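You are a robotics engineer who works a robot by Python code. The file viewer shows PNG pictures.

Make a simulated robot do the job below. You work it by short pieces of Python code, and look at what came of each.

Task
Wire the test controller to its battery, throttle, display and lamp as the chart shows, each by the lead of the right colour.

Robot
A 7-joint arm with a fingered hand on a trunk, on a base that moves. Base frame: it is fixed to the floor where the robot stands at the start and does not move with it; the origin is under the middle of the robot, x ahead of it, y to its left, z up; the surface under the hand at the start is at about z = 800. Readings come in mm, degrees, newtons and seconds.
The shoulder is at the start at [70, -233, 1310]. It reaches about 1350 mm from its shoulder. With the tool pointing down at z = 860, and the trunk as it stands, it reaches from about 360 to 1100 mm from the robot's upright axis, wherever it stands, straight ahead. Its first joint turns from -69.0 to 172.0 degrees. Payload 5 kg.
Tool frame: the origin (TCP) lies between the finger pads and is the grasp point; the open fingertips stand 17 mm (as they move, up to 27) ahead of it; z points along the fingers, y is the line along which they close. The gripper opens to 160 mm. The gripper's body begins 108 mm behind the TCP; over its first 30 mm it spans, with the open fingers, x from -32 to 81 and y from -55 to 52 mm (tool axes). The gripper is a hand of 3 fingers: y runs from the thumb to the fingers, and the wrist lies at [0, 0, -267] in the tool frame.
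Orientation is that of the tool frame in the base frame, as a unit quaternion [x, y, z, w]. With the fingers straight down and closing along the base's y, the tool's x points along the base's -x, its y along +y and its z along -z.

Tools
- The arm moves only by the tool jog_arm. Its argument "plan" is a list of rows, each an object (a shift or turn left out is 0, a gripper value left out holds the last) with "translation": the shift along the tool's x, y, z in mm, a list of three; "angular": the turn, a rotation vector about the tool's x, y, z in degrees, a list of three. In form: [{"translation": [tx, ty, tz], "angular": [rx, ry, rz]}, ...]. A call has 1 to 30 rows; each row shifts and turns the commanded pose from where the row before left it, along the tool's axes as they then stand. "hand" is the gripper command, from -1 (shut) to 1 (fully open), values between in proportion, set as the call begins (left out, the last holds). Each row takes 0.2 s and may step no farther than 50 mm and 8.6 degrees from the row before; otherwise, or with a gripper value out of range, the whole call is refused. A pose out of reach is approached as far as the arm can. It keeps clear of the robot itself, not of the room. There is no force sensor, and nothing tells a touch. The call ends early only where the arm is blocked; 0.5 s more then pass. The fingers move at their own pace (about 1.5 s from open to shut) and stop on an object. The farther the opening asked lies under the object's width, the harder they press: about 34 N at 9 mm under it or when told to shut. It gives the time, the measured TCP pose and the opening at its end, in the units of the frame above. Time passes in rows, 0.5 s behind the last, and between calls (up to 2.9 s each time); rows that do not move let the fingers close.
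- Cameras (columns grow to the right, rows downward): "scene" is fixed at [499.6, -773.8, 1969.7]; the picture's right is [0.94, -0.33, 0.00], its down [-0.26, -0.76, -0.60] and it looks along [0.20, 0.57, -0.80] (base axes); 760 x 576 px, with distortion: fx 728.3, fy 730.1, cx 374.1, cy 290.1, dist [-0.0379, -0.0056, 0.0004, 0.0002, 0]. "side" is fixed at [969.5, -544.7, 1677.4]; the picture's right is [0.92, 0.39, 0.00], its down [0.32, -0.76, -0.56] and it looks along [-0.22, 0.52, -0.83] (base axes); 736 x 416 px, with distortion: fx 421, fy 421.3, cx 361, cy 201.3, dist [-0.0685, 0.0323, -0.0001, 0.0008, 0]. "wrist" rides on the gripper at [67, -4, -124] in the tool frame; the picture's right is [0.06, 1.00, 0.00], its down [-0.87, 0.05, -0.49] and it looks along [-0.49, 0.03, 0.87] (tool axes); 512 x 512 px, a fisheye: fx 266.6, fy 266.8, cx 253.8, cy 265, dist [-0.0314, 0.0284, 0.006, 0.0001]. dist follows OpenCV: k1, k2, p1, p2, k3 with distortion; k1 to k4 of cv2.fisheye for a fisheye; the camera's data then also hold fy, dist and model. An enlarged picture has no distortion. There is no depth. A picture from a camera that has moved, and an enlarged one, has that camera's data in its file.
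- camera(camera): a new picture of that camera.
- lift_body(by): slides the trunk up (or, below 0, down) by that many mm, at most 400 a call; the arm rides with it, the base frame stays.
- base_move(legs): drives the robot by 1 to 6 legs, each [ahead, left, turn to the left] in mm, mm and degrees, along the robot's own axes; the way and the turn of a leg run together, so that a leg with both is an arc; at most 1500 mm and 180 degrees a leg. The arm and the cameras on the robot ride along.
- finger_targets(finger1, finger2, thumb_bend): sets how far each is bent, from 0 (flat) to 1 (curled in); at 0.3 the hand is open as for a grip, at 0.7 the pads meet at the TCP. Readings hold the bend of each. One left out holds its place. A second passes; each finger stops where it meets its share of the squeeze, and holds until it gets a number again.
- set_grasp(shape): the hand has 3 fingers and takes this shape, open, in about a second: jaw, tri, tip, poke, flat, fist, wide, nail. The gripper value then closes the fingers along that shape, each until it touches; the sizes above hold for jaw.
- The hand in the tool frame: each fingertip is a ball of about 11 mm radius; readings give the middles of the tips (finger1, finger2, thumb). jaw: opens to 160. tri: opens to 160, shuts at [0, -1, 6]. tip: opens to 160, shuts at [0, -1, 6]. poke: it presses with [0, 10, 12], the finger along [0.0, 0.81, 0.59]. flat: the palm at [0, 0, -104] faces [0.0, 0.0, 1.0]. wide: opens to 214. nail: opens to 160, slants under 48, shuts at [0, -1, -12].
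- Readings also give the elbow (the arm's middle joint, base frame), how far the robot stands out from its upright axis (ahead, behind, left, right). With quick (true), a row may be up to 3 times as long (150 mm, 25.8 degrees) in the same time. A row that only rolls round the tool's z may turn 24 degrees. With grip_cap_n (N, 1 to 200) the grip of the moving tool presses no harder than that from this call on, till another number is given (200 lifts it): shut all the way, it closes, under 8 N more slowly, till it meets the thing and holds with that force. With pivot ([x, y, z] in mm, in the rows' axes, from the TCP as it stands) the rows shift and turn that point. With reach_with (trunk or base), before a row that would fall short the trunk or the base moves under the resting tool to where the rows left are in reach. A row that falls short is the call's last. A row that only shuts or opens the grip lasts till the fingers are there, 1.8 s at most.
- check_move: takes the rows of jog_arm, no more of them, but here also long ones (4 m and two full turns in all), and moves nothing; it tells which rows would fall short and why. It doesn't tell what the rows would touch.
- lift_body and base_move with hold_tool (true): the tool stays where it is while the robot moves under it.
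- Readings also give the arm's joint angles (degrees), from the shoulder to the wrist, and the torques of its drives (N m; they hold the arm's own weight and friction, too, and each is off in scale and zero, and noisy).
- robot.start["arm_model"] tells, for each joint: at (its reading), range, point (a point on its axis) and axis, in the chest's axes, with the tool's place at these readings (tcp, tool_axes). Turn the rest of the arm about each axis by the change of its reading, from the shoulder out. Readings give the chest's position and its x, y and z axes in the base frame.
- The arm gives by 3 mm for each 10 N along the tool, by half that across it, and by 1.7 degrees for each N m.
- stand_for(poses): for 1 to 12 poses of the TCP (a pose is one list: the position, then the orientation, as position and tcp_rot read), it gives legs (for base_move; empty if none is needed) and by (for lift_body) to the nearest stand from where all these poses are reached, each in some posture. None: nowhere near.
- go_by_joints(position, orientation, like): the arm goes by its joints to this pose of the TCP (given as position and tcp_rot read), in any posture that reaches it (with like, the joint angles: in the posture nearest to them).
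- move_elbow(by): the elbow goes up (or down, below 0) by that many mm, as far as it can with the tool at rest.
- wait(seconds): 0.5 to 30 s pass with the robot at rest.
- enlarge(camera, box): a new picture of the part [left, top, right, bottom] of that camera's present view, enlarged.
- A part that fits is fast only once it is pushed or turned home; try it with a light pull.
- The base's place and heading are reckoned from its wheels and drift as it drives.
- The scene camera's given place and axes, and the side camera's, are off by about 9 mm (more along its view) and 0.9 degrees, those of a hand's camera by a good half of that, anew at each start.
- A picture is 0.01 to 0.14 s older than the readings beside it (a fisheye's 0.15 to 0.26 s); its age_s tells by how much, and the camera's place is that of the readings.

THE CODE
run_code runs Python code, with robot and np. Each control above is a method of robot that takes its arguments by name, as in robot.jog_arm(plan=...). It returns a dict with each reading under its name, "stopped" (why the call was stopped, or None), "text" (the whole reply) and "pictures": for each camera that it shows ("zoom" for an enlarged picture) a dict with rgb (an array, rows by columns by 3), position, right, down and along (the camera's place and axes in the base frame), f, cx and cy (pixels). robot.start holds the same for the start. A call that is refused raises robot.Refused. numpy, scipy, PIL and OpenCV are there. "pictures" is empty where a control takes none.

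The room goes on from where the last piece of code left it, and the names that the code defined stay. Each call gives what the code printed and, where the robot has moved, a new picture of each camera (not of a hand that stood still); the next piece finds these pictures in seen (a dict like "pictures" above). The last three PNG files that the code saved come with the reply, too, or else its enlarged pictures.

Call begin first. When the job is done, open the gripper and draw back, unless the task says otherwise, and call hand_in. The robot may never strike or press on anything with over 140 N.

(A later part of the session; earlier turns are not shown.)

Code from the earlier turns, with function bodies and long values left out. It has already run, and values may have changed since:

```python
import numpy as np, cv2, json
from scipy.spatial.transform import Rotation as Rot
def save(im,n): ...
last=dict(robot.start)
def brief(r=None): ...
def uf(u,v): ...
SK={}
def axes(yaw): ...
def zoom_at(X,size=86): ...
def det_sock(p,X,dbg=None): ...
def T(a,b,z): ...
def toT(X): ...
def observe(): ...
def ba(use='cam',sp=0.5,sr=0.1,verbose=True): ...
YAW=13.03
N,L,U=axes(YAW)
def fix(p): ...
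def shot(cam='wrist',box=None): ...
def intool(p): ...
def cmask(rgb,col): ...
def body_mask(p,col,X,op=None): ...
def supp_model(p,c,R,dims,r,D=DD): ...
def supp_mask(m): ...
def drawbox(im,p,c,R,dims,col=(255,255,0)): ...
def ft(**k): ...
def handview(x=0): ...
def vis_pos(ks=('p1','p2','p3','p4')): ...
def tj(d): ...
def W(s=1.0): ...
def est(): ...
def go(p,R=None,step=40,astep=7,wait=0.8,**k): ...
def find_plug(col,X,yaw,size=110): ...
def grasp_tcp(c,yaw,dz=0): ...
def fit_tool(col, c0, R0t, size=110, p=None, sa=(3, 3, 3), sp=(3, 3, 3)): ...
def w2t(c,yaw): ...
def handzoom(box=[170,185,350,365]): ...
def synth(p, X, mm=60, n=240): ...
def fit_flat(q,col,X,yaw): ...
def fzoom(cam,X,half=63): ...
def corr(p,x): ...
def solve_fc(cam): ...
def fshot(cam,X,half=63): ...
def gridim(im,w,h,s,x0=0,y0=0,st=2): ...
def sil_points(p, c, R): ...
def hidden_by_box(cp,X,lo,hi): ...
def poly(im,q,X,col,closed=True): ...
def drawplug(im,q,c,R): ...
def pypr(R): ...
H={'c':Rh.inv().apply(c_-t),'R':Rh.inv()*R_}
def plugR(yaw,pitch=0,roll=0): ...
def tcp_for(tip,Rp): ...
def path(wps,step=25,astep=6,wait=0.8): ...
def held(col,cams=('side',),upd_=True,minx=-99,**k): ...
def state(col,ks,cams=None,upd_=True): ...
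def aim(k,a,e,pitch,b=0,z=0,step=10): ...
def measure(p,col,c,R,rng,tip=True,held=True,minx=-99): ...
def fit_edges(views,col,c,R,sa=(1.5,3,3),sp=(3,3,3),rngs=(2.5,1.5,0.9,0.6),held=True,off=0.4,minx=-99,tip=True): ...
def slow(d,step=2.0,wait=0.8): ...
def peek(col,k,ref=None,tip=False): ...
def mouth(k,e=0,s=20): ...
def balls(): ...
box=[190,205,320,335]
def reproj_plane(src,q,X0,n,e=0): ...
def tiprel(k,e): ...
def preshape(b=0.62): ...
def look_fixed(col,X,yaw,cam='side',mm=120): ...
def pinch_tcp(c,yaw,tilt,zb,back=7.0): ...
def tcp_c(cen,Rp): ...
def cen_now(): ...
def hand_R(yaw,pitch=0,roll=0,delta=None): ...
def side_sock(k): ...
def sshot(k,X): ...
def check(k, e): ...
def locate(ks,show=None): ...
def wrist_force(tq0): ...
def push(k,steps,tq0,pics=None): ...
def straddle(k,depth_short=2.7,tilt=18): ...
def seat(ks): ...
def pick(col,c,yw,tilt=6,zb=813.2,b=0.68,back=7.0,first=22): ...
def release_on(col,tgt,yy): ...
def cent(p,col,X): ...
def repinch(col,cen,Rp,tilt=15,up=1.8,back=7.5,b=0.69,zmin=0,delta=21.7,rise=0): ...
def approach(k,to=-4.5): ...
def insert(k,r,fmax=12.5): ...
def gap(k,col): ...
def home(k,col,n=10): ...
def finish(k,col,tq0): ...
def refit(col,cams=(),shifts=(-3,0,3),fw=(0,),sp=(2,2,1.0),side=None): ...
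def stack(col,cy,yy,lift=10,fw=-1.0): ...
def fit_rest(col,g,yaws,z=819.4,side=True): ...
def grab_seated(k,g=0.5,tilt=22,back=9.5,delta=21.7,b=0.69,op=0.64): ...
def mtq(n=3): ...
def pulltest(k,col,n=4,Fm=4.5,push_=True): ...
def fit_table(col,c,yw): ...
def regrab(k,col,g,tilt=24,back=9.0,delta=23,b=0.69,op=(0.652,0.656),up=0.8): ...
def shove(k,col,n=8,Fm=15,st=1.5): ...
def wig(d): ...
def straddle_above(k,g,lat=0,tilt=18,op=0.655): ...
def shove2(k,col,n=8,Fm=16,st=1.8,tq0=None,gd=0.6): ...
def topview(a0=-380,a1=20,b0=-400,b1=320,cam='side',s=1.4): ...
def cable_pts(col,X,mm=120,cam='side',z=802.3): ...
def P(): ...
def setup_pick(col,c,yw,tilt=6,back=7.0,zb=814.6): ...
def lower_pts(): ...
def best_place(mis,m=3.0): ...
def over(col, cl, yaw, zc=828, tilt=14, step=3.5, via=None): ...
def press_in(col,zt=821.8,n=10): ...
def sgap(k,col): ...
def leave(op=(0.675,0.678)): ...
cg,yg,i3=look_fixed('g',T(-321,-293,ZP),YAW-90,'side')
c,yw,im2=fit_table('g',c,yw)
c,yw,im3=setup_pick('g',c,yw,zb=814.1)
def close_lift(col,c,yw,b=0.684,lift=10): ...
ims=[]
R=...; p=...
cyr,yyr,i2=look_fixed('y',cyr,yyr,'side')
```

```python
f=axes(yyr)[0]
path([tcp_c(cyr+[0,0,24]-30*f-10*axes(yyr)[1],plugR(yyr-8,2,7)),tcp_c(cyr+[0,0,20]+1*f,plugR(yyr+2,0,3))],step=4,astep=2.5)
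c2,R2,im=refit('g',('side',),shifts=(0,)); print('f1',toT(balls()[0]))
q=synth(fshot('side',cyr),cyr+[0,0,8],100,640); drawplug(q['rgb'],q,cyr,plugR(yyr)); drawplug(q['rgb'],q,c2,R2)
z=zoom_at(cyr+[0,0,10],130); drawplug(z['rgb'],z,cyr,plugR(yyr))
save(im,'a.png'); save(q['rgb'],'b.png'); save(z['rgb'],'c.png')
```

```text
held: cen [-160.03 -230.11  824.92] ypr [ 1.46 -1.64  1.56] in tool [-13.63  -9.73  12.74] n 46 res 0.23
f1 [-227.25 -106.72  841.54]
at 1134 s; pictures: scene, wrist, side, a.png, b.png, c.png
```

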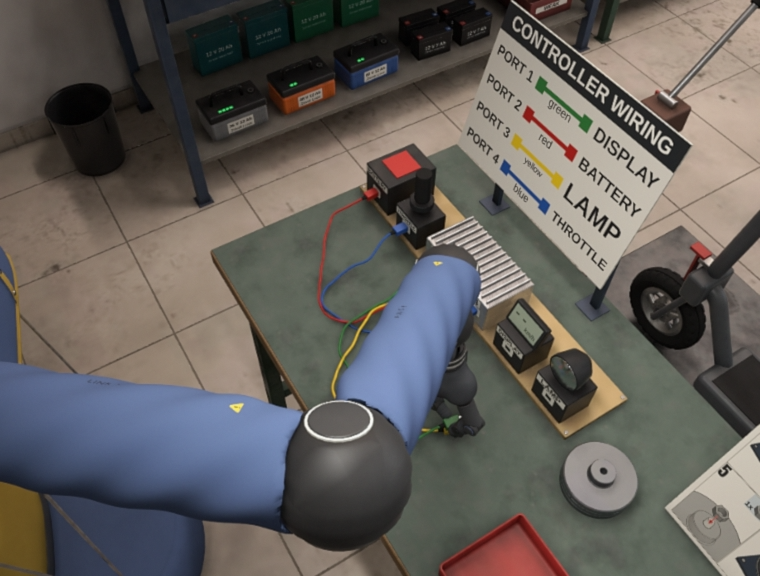

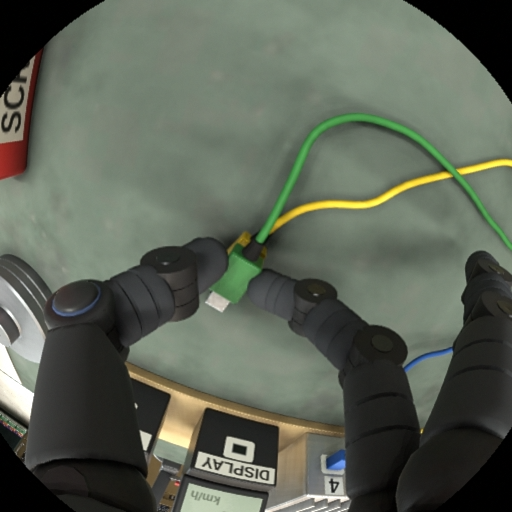

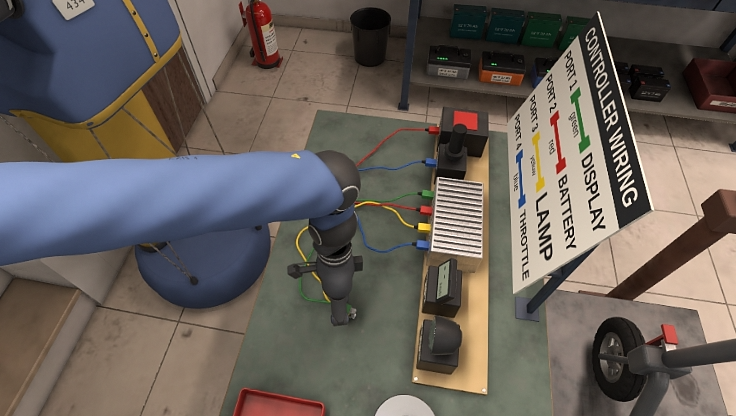

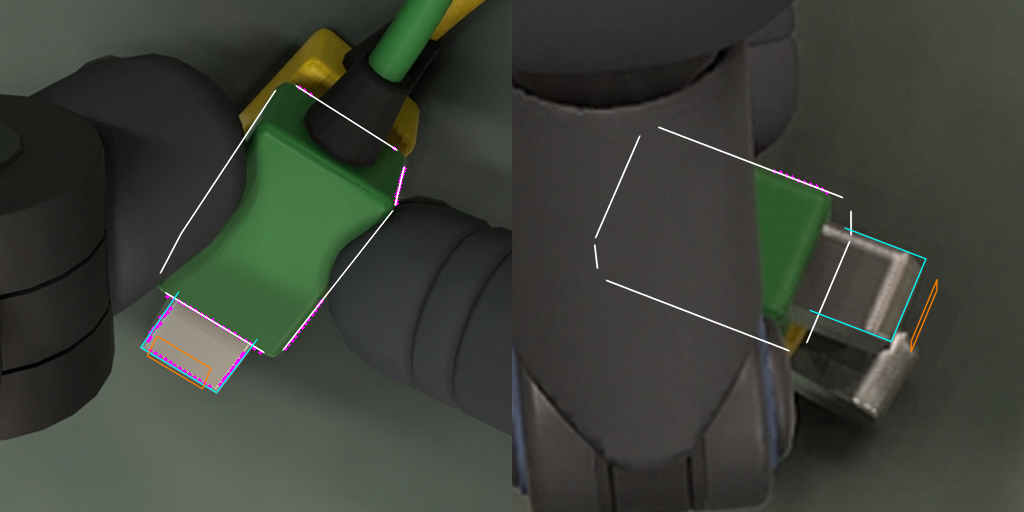

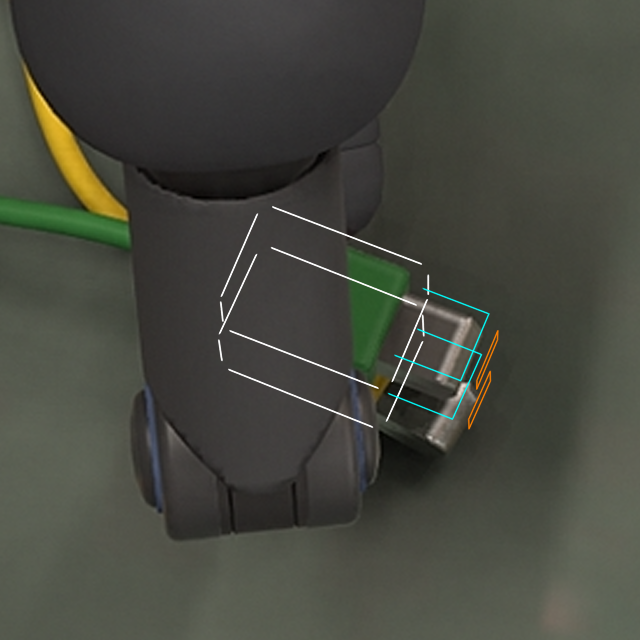

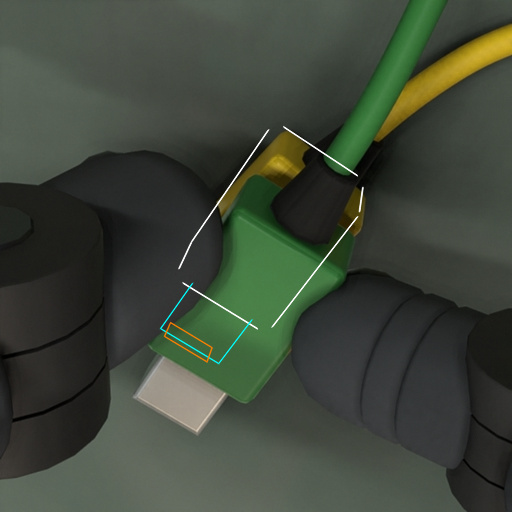

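```python
slow(-7.0*U+1.0*f-0.5*axes(yyr)[1],1.4); print(cen_now(),balls()[1:,2],last['joint torques'])
ims=[shot('wrist',box)['rgb']]
ft(finger2=0.70); W(0.5); brief(); ims.append(shot('wrist',box)['rgb'])
ft(finger2=0.675); W(0.5); brief()
tgt=cyr+[0,0,13]
c_,R_,im=fit_rest('g',tgt,[yyr-10,yyr,yyr+10],side=False); print(R_.inv().apply(balls()[1:]-c_).round(1).tolist())
save(np.hstack(ims+[im]),'a.png'); q=synth(fshot('side',cyr),cyr+[0,0,8],100,640); drawplug(q['rgb'],q,c_,R_); save(q['rgb'],'b.png')
```

```text
[ 811.12 -271.46  818.11] [826.   830.12] [57.08, -7.94, 12.92, -4.83, 0.11, -0.07, -0.13]
t 1137.6 pos [794.7, -268.8, 830.2] ypr [29.97 -2.05 -5.86] w 139.0 bend [0.0, 0.69, 0.61] tips [[15.1, 125.7, -16.5], [-15.3, 11.2, 7.3], [-0.2, -25.7, 1.4]] stop None
t 1139.0 pos [794.7, -268.9, 830.2] ypr [29.98 -1.88 -5.67] w 138.7 bend [0.0, 0.67, 0.61] tips [[15.1, 125.7, -16.5], [-14.9, 16.4, 7.0], [-0.2, -25.7, 1.4]] stop None
rest [-160.43 -228.79  819.18] [-3.01  0.26 -0.72] n 82 res 0.29
[[-13.0, 21.6, 2.3], [-2.5, -21.1, 11.9]]
at 1139 s; pictures: scene, wrist, side, a.png, b.png
```

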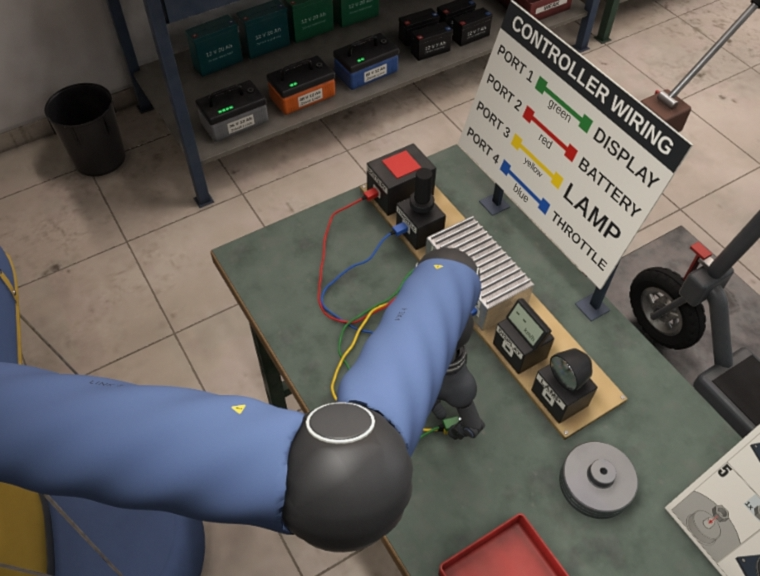

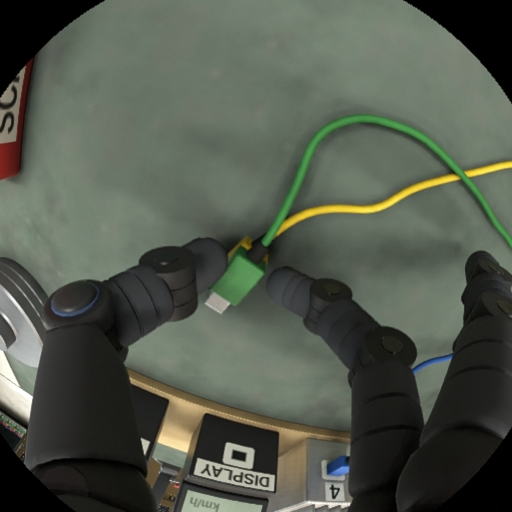

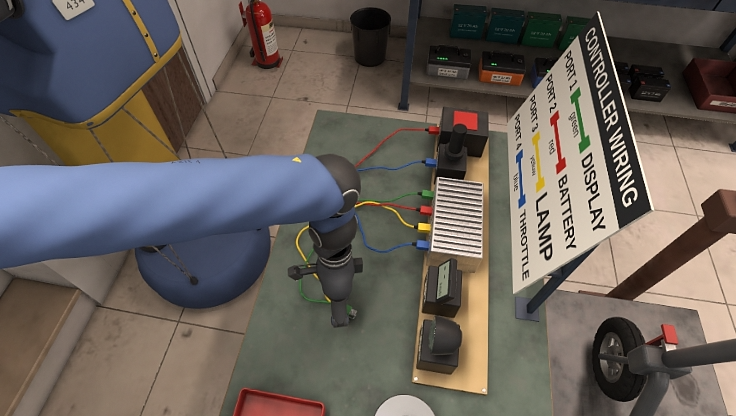

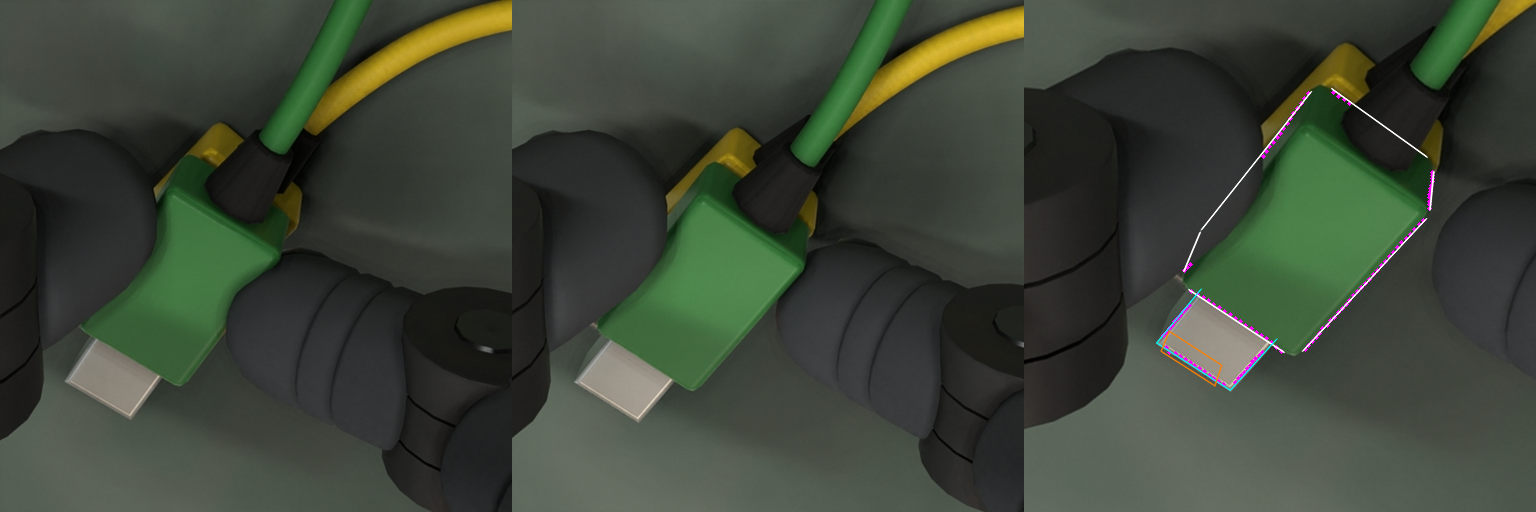

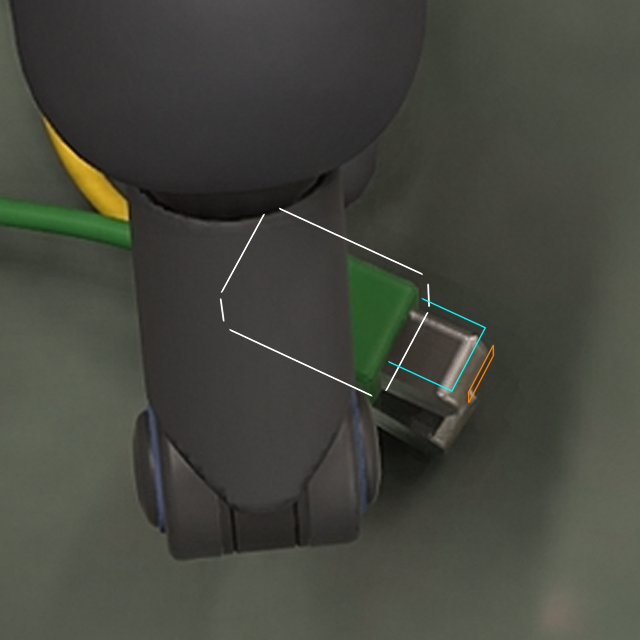

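```python
ft(finger2=0.64); slow(-3*axes(yyr)[1]+4*U,2,0.5)
Rp=plugR(pypr(R_)[0]); cen=c_.copy(); cen[2]=819.4
ims=repinch('g',cen,Rp,tilt=15,up=1.8,back=7.5,b=0.69,rise=3,delta=23)
print('f1',toT(balls()[0]))
slow(10*U,2.5); brief()
c2,R2,im=refit('g',('side',)); print(R2.inv().apply(balls()[1:]-c2).round(1).tolist())
save(np.hstack(ims),'a.png'); save(im,'b.png')
```

```text
refit [ 0.6  -0.21 -0.17  0.59  0.34 -1.29] 0.2751771601706187
move [ 0.61  0.68 -0.66]
t 1151.6 pos [796.2, -272.5, 825.2] ypr [20.87 14.29 -4.29] w 127.7 bend [0.0, 0.67, 0.69] tips [[15.1, 125.7, -16.5], [-15.2, 15.5, 8.9], [-0.8, -13.9, 5.0]] stop None
balls-axis [1.16 3.51] [50.86, -9.63, 12.27, -3.8, 1.22, -0.04, -0.15]
f1 [-208.7  -104.07  829.35]
t 1153.5 pos [795.4, -273.6, 836.2] ypr [20.78 14.26 -4.51] w 127.6 bend [0.0, 0.67, 0.69] tips [[15.1, 125.7, -16.5], [-15.2, 15.5, 8.9], [-0.8, -13.9, 5.0]] stop None
held: cen [-160.12 -227.53  828.9 ] ypr [-11.17   0.2   -2.8 ] in tool [-13.85  -0.    10.59] n 42 res 0.34
[[-7.2, 13.8, 1.5], [-5.0, -19.1, 2.3]]
at 1154 s; pictures: scene, wrist, side, a.png, b.png
```

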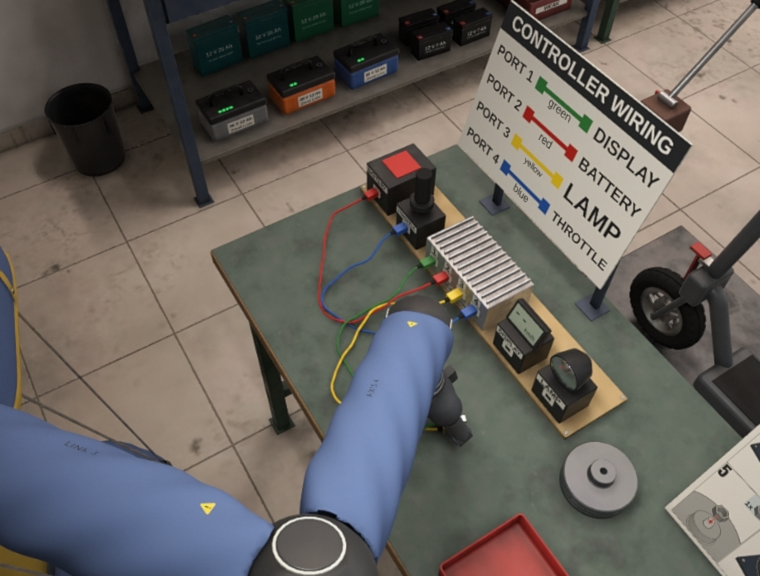

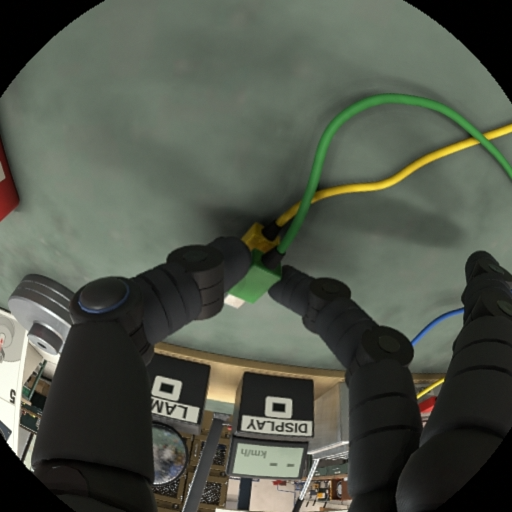

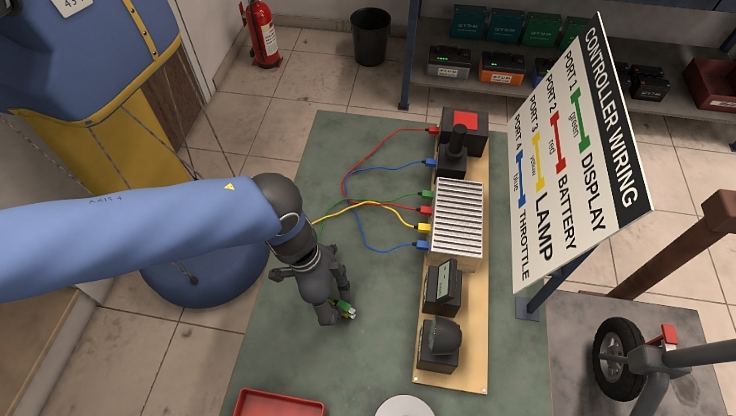

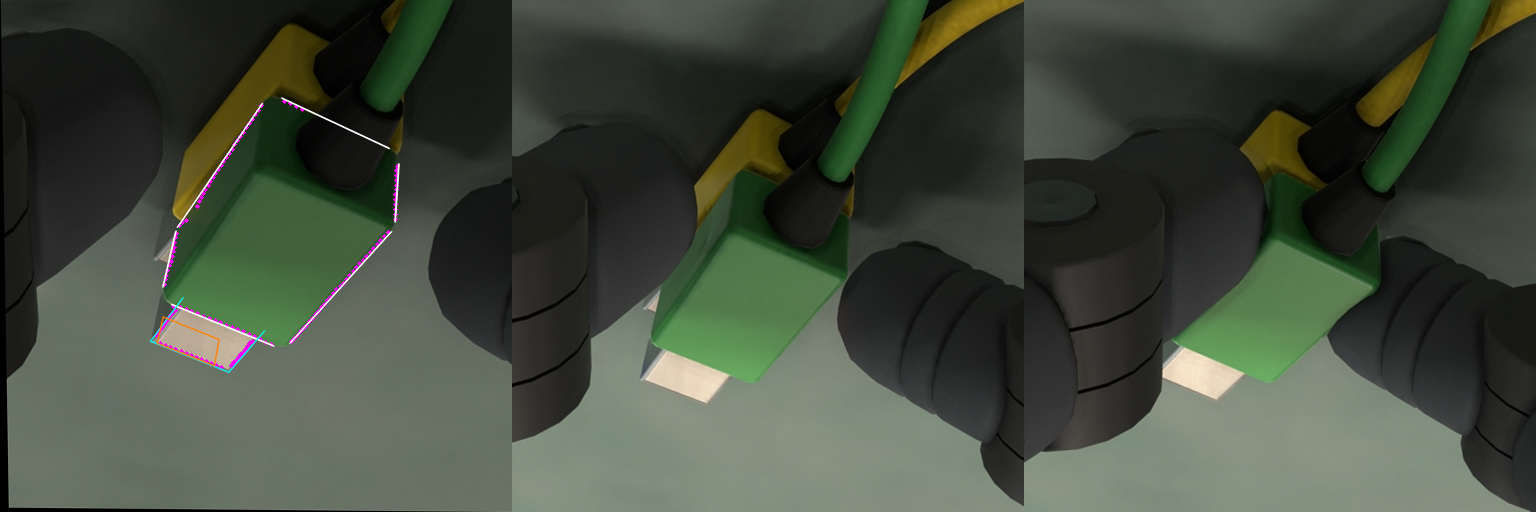

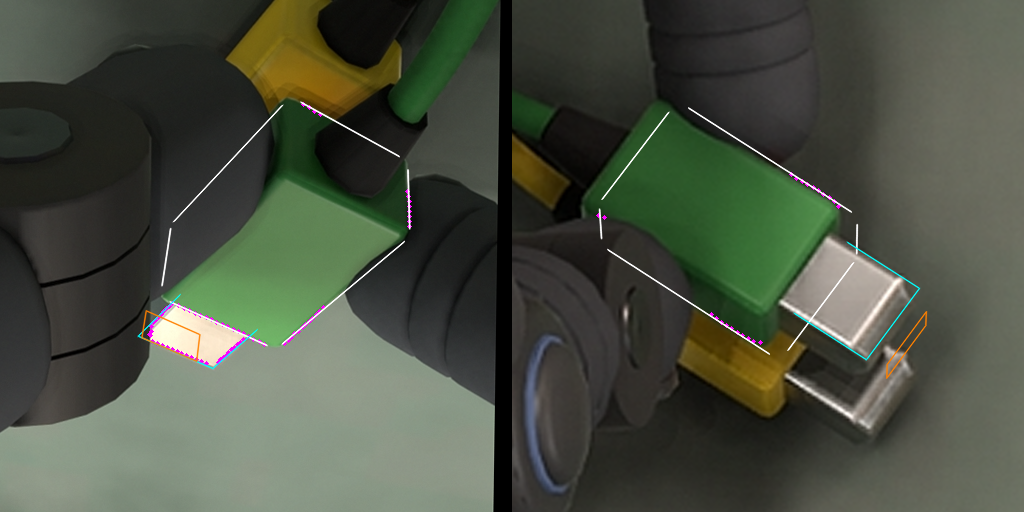

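```python
import inspect
print(brief())
```

```text
t 1153.5 pos [795.4, -273.6, 836.2] ypr [20.78 14.26 -4.51] w 127.6 bend [0.0, 0.67, 0.69] tips [[15.1, 125.7, -16.5], [-15.2, 15.5, 8.9], [-0.8, -13.9, 5.0]] stop None
None
at 1154 s; pictures: none, as the robot has not moved
```

```python
print(H, toT(est()[0]))
im=topview()
```

```text
{'c': array([-13.85,  -0.  ,  10.59]), 'R': Rotation.from_matrix(array([[-0.82, -0.5 , -0.27],
                            [-0.51,  0.86, -0.03],
                            [ 0.25,  0.11, -0.96]]))} [-176.11 -228.87  835.72]
at 1154 s; pictures: none, as the robot has not moved
```

```python
a=robot.camera(camera='side')['pictures']['side']['rgb']; b=robot.camera(camera='scene')['pictures']['scene']['rgb']
save(a,'a.png'); save(b,'b.png'); 
try: save(im,'c.png')
except Exception as e: print(e)
```

```text
at 1154 s; pictures: a.png, b.png, c.png
```

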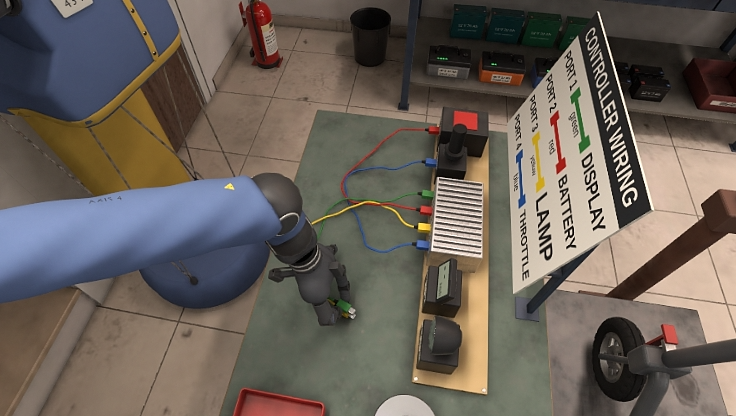

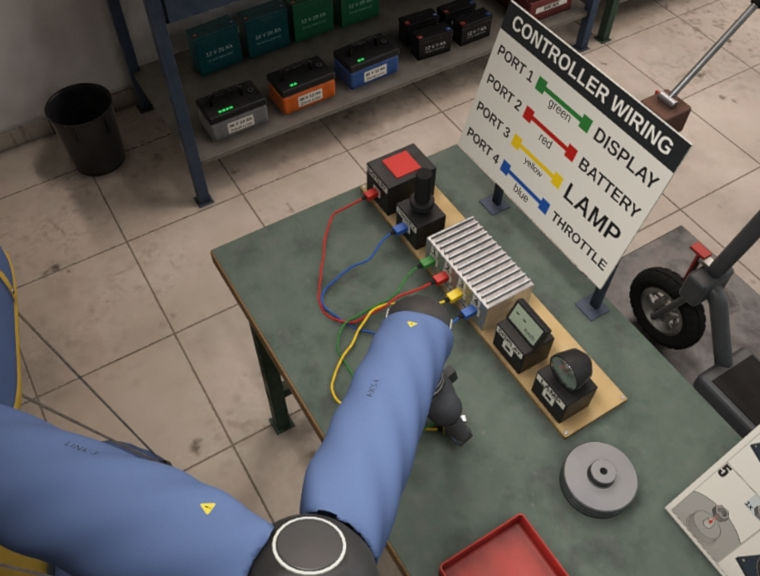

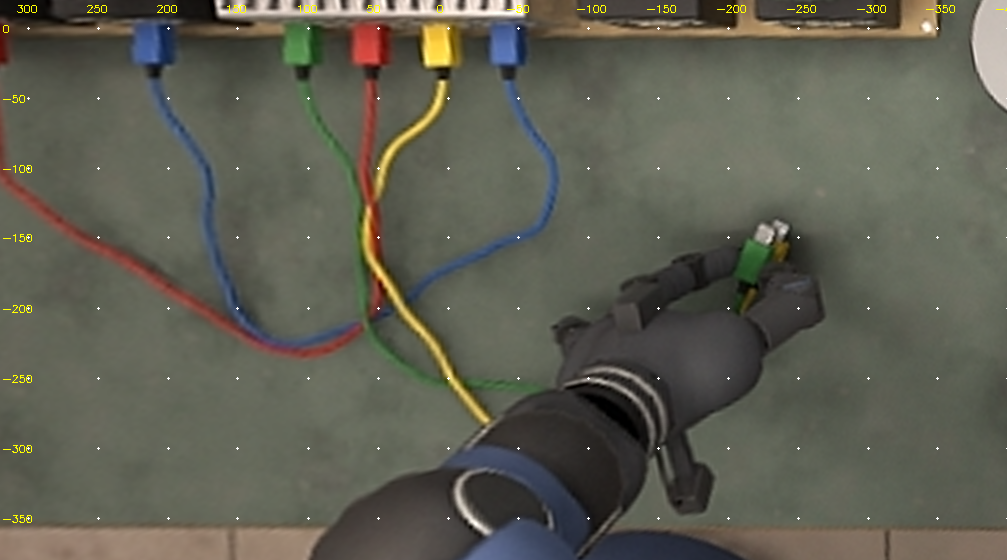

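```python
k='dis'; col='g'
path([tcp_c(T(-155,-222,850),plugR(-8)), tcp_c(T(-120,-195,862),plugR(4)), tcp_c(T(-80,-175,860),plugR(YAW)), tcp_for(SK[k]-30*N+2*U,plugR(YAW))],step=9,astep=3.5)
brief(); print(toT(balls()))
c_,R_,im=refit('g',('side',)); save(im,'b.png')
```

```text
t 1157.9 pos [887.5, -200.6, 857.2] ypr [44.15 15.78 -2.07] w 127.6 bend [0.0, 0.67, 0.69] tips [[15.1, 125.7, -16.5], [-15.2, 15.5, 8.9], [-0.8, -13.9, 5.0]] stop None
[[-150.22  -79.12  864.69]
 [ -62.86 -156.08  852.27]
 [ -60.76 -188.97  853.13]]
held: cen [ -56.79 -170.63  851.88] ypr [13.63  0.78 -0.17] in tool [-12.86  -0.1    9.21] n 42 res 0.37
at 1158 s; pictures: scene, wrist, side, b.png
```

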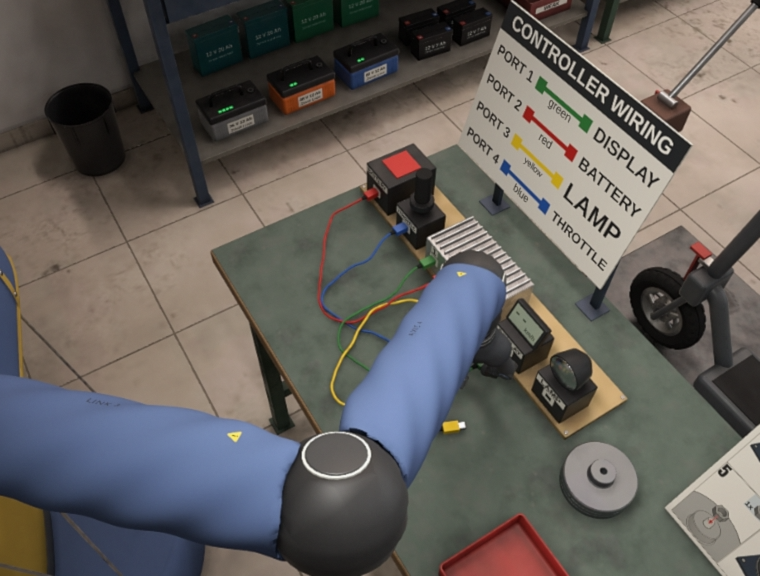

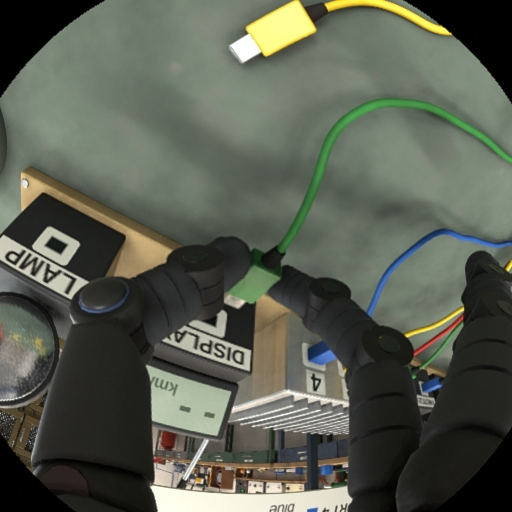

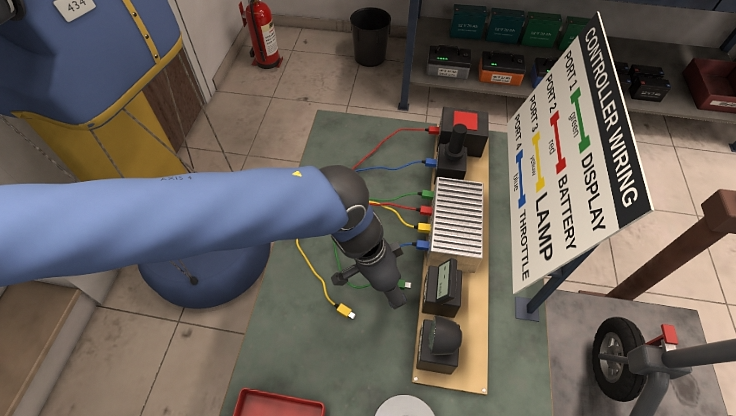

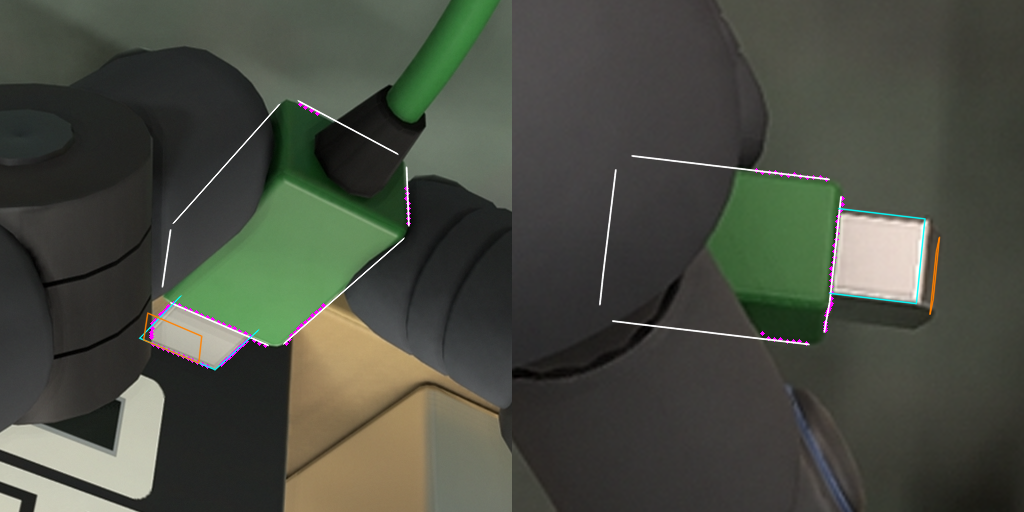

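```python
go(*tcp_for(SK[k]-22*N+1*U,plugR(YAW)),step=3,astep=2)
sh=[]; e=locate([k],sh); print(e)
r,im=approach(k); save(im,'a.png'); save(sh[0],'b.png')
```

```text
dis ok hole -0.52 0.36 bezel -0.47 0.24
[ 0.36 -0.33  0.16]
   dis ok hole -0.52 0.36 bezel -0.47 0.24
rel [-21.11  -0.07   1.91]
   dis ok hole -0.44 -0.37 bezel -0.38 -0.49
rel [-12.5  -0.3  -0.1]
   dis ok hole -0.04 -0.12 bezel 0.04 -0.23
tip rel [-4.38  0.01  0.99] [0.55 0.29 0.11]
at 1164 s; pictures: scene, wrist, side, a.png, b.png
```

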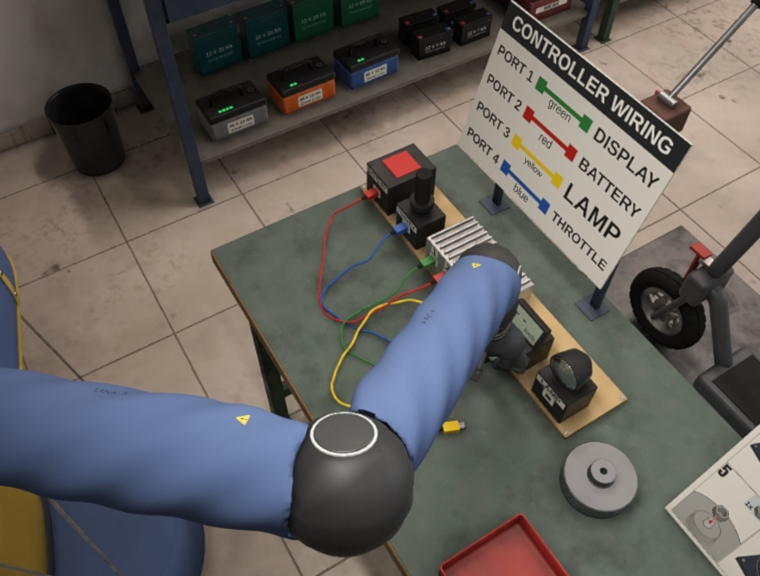

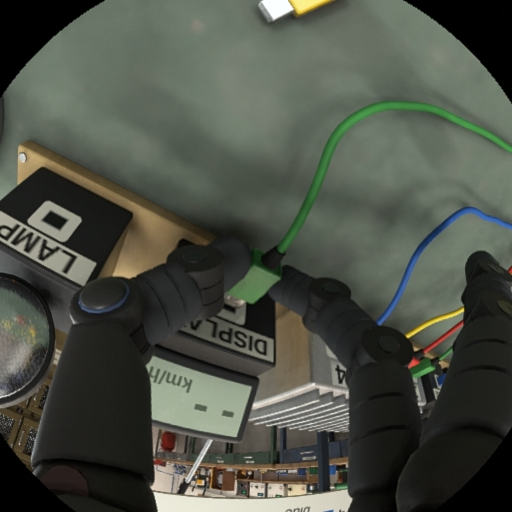

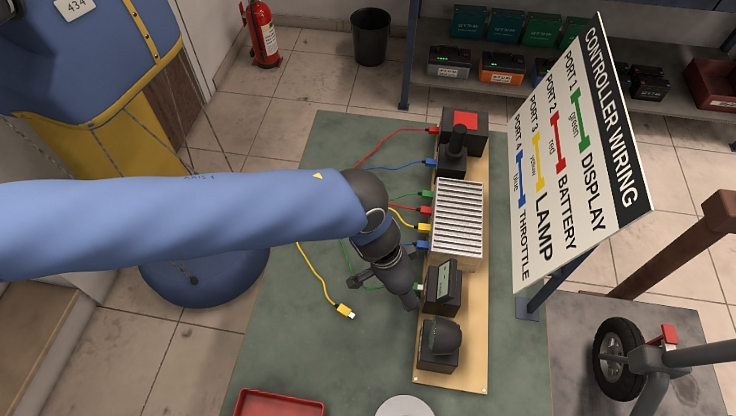

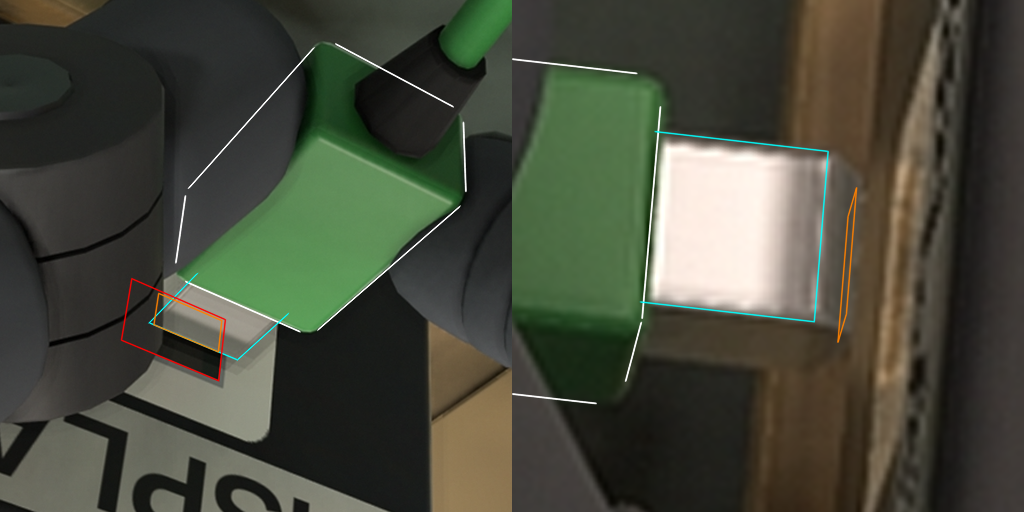

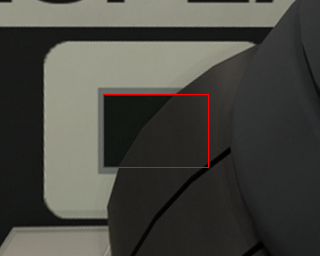

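```python
tq0,pics=insert(k,r,fmax=8.5)
g,im=sgap(k,col); print('gap',g, gap(k,col)); brief(); save(im,'a.png'); save(shot('wrist',box)['rgb'],'b.png')
```

```text
step 2.5 tip(nominal) [0.36 0.8  0.05] F~4.0 tq [2.76, -0.17, -0.26] tips [[-15.3, 17.0, 8.8], [-0.8, -13.9, 5.0]]
step 2.5 tip(nominal) [ 3.83  0.28 -0.33] F~6.5 tq [3.45, -0.25, -0.21] tips [[-15.3, 17.0, 8.8], [-0.8, -13.9, 5.0]]
step 2.5 tip(nominal) [6.03 0.96 0.46] F~5.9 tq [3.24, -0.4, -0.16] tips [[-15.3, 17.0, 8.8], [-0.8, -13.9, 5.0]]
step 1.8 tip(nominal) [ 6.59  0.09 -0.84] F~10.1 tq [4.25, -0.95, -0.07] tips [[-15.3, 17.0, 8.8], [-0.5, -14.4, 3.2]]
gap 6.0 6.587714046546643
t 1170.8 pos [924.6, -191.7, 853.7] ypr [43.89 15.32 -1.35] w 126.8 bend [0.0, 0.66, 0.69] tips [[15.1, 125.7, -16.5], [-15.3, 17.0, 8.8], [-0.5, -14.4, 3.2]] stop None
at 1171 s; pictures: scene, wrist, side, a.png, b.png
```

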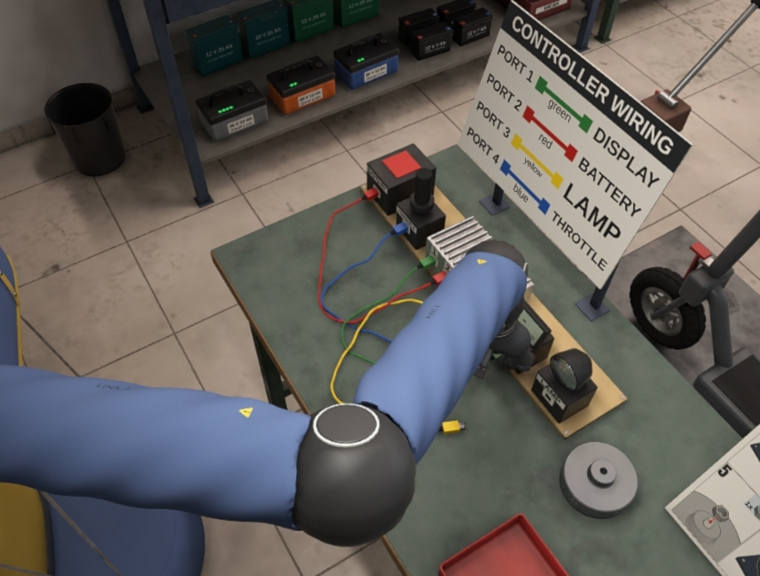

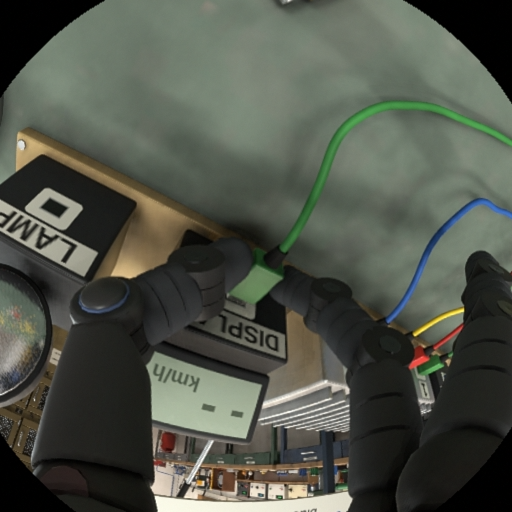

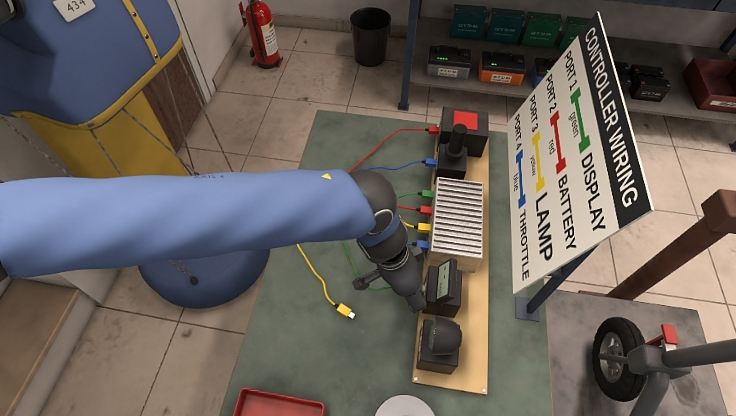

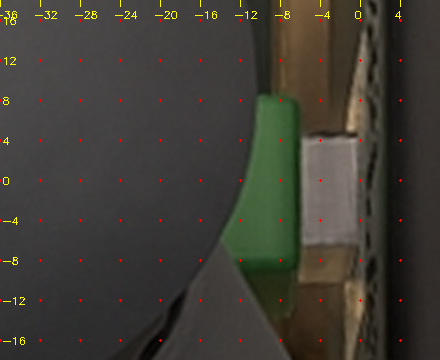

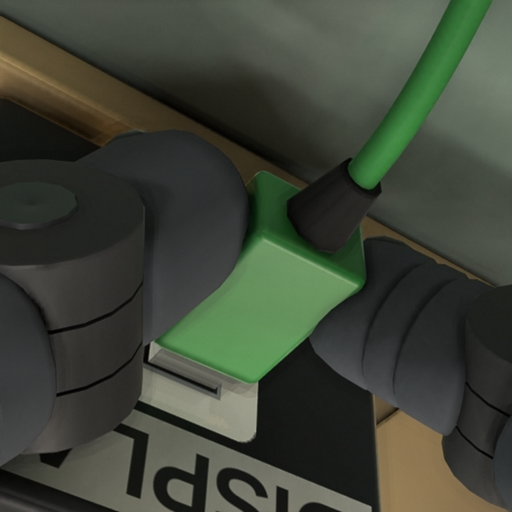

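```python
push(k,[1.5],tq0,pics); g,im=sgap(k,col); print('gap',g)
slow(-3*N,2,0.5); ft(finger2=0.645); brief(); ft(thumb_bend=0.655); brief()
g,im=sgap(k,col); print('gap',g,gap(k,col)); save(im,'a.png'); save(shot('wrist',box)['rgb'],'b.png')
```

```text
step 1.5 tip(nominal) [ 6.62  0.34 -0.82] F~11.4 tq [4.6, -0.98, 0.11] tips [[-15.3, 17.0, 8.8], [0.6, -13.1, 4.9]]
gap 5.600000000000001
t 1174.4 pos [923.9, -191.8, 852.8] ypr [44.09 15.45 -1.68] w 125.7 bend [0.0, 0.64, 0.68] tips [[15.1, 125.7, -16.5], [-14.3, 21.4, 7.7], [-0.5, -12.5, 2.6]] stop None
t 1175.7 pos [923.9, -191.7, 853.1] ypr [44.09 15.45 -1.68] w 134.0 bend [0.0, 0.64, 0.65] tips [[15.1, 125.7, -16.5], [-14.9, 23.3, 8.0], [0.0, -21.7, 3.9]] stop None
gap 5.899999999999999 6.6542148207465
at 1176 s; pictures: scene, wrist, side, a.png, b.png
```

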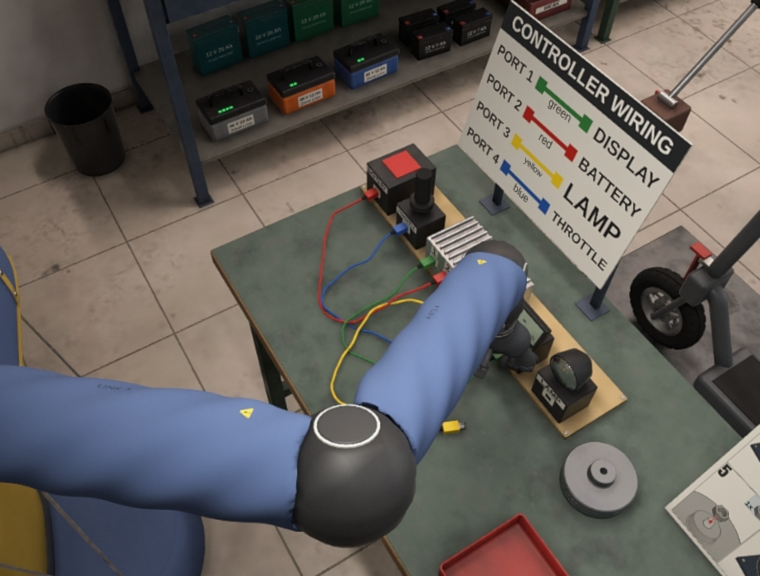

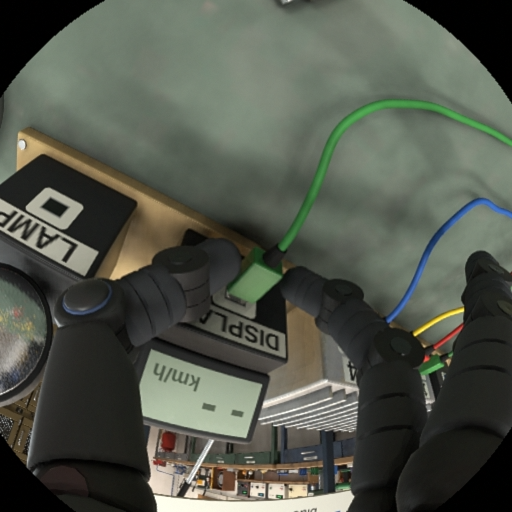

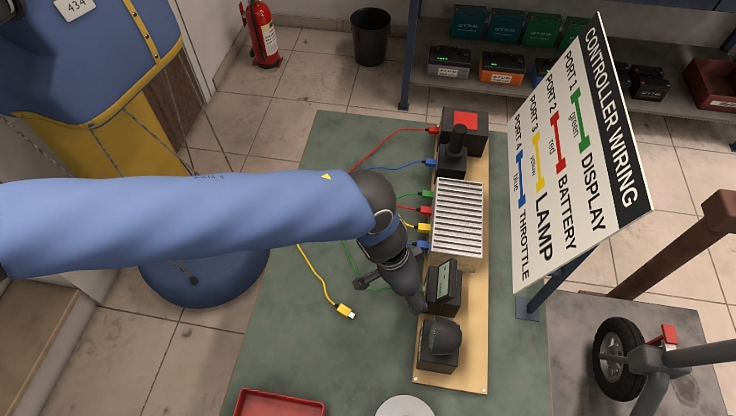

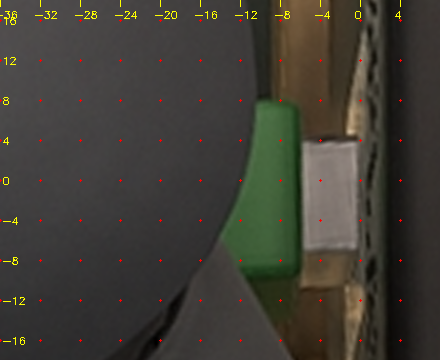

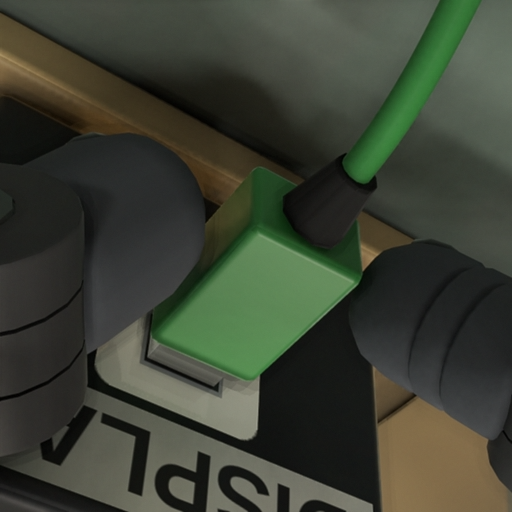

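```python
ims=straddle(k,5.4); ft(finger2=0.698,thumb_bend=0.701); slow(1*N+0.7*U+0.5*L); brief(); print((toT(balls()[1:])-toT(SK[k])).round(1))
ims.append(shot('wrist',box)['rgb']); save(np.hstack(ims),'a.png'); g,im=sgap(k,col); print(g); save(im,'b.png')
```

```text
dis BAD hole -1.19 -0.79 bezel -1.66 -0.87
t 1183.5 pos [902.2, -196.8, 852.5] ypr [42.38 16.38 -6.88] w 127.5 bend [0.0, 0.69, 0.69] tips [[15.1, 125.7, -16.5], [-15.3, 14.1, 6.8], [-0.4, -14.1, 4.5]] stop None
balls [[-46.72  12.55  -0.18]
 [-46.98 -19.4    1.08]]
t 1185.9 pos [902.7, -194.6, 854.0] ypr [42.38 16.38 -6.88] w 126.0 bend [0.0, 0.69, 0.7] tips [[15.1, 125.7, -16.5], [-15.3, 14.1, 6.8], [-0.2, -12.9, 5.0]] stop None
[[-46.   13.7   1. ]
 [-46.8 -17.3   1.6]]
5.899999999999999
at 1186 s; pictures: scene, wrist, side, a.png, b.png
```

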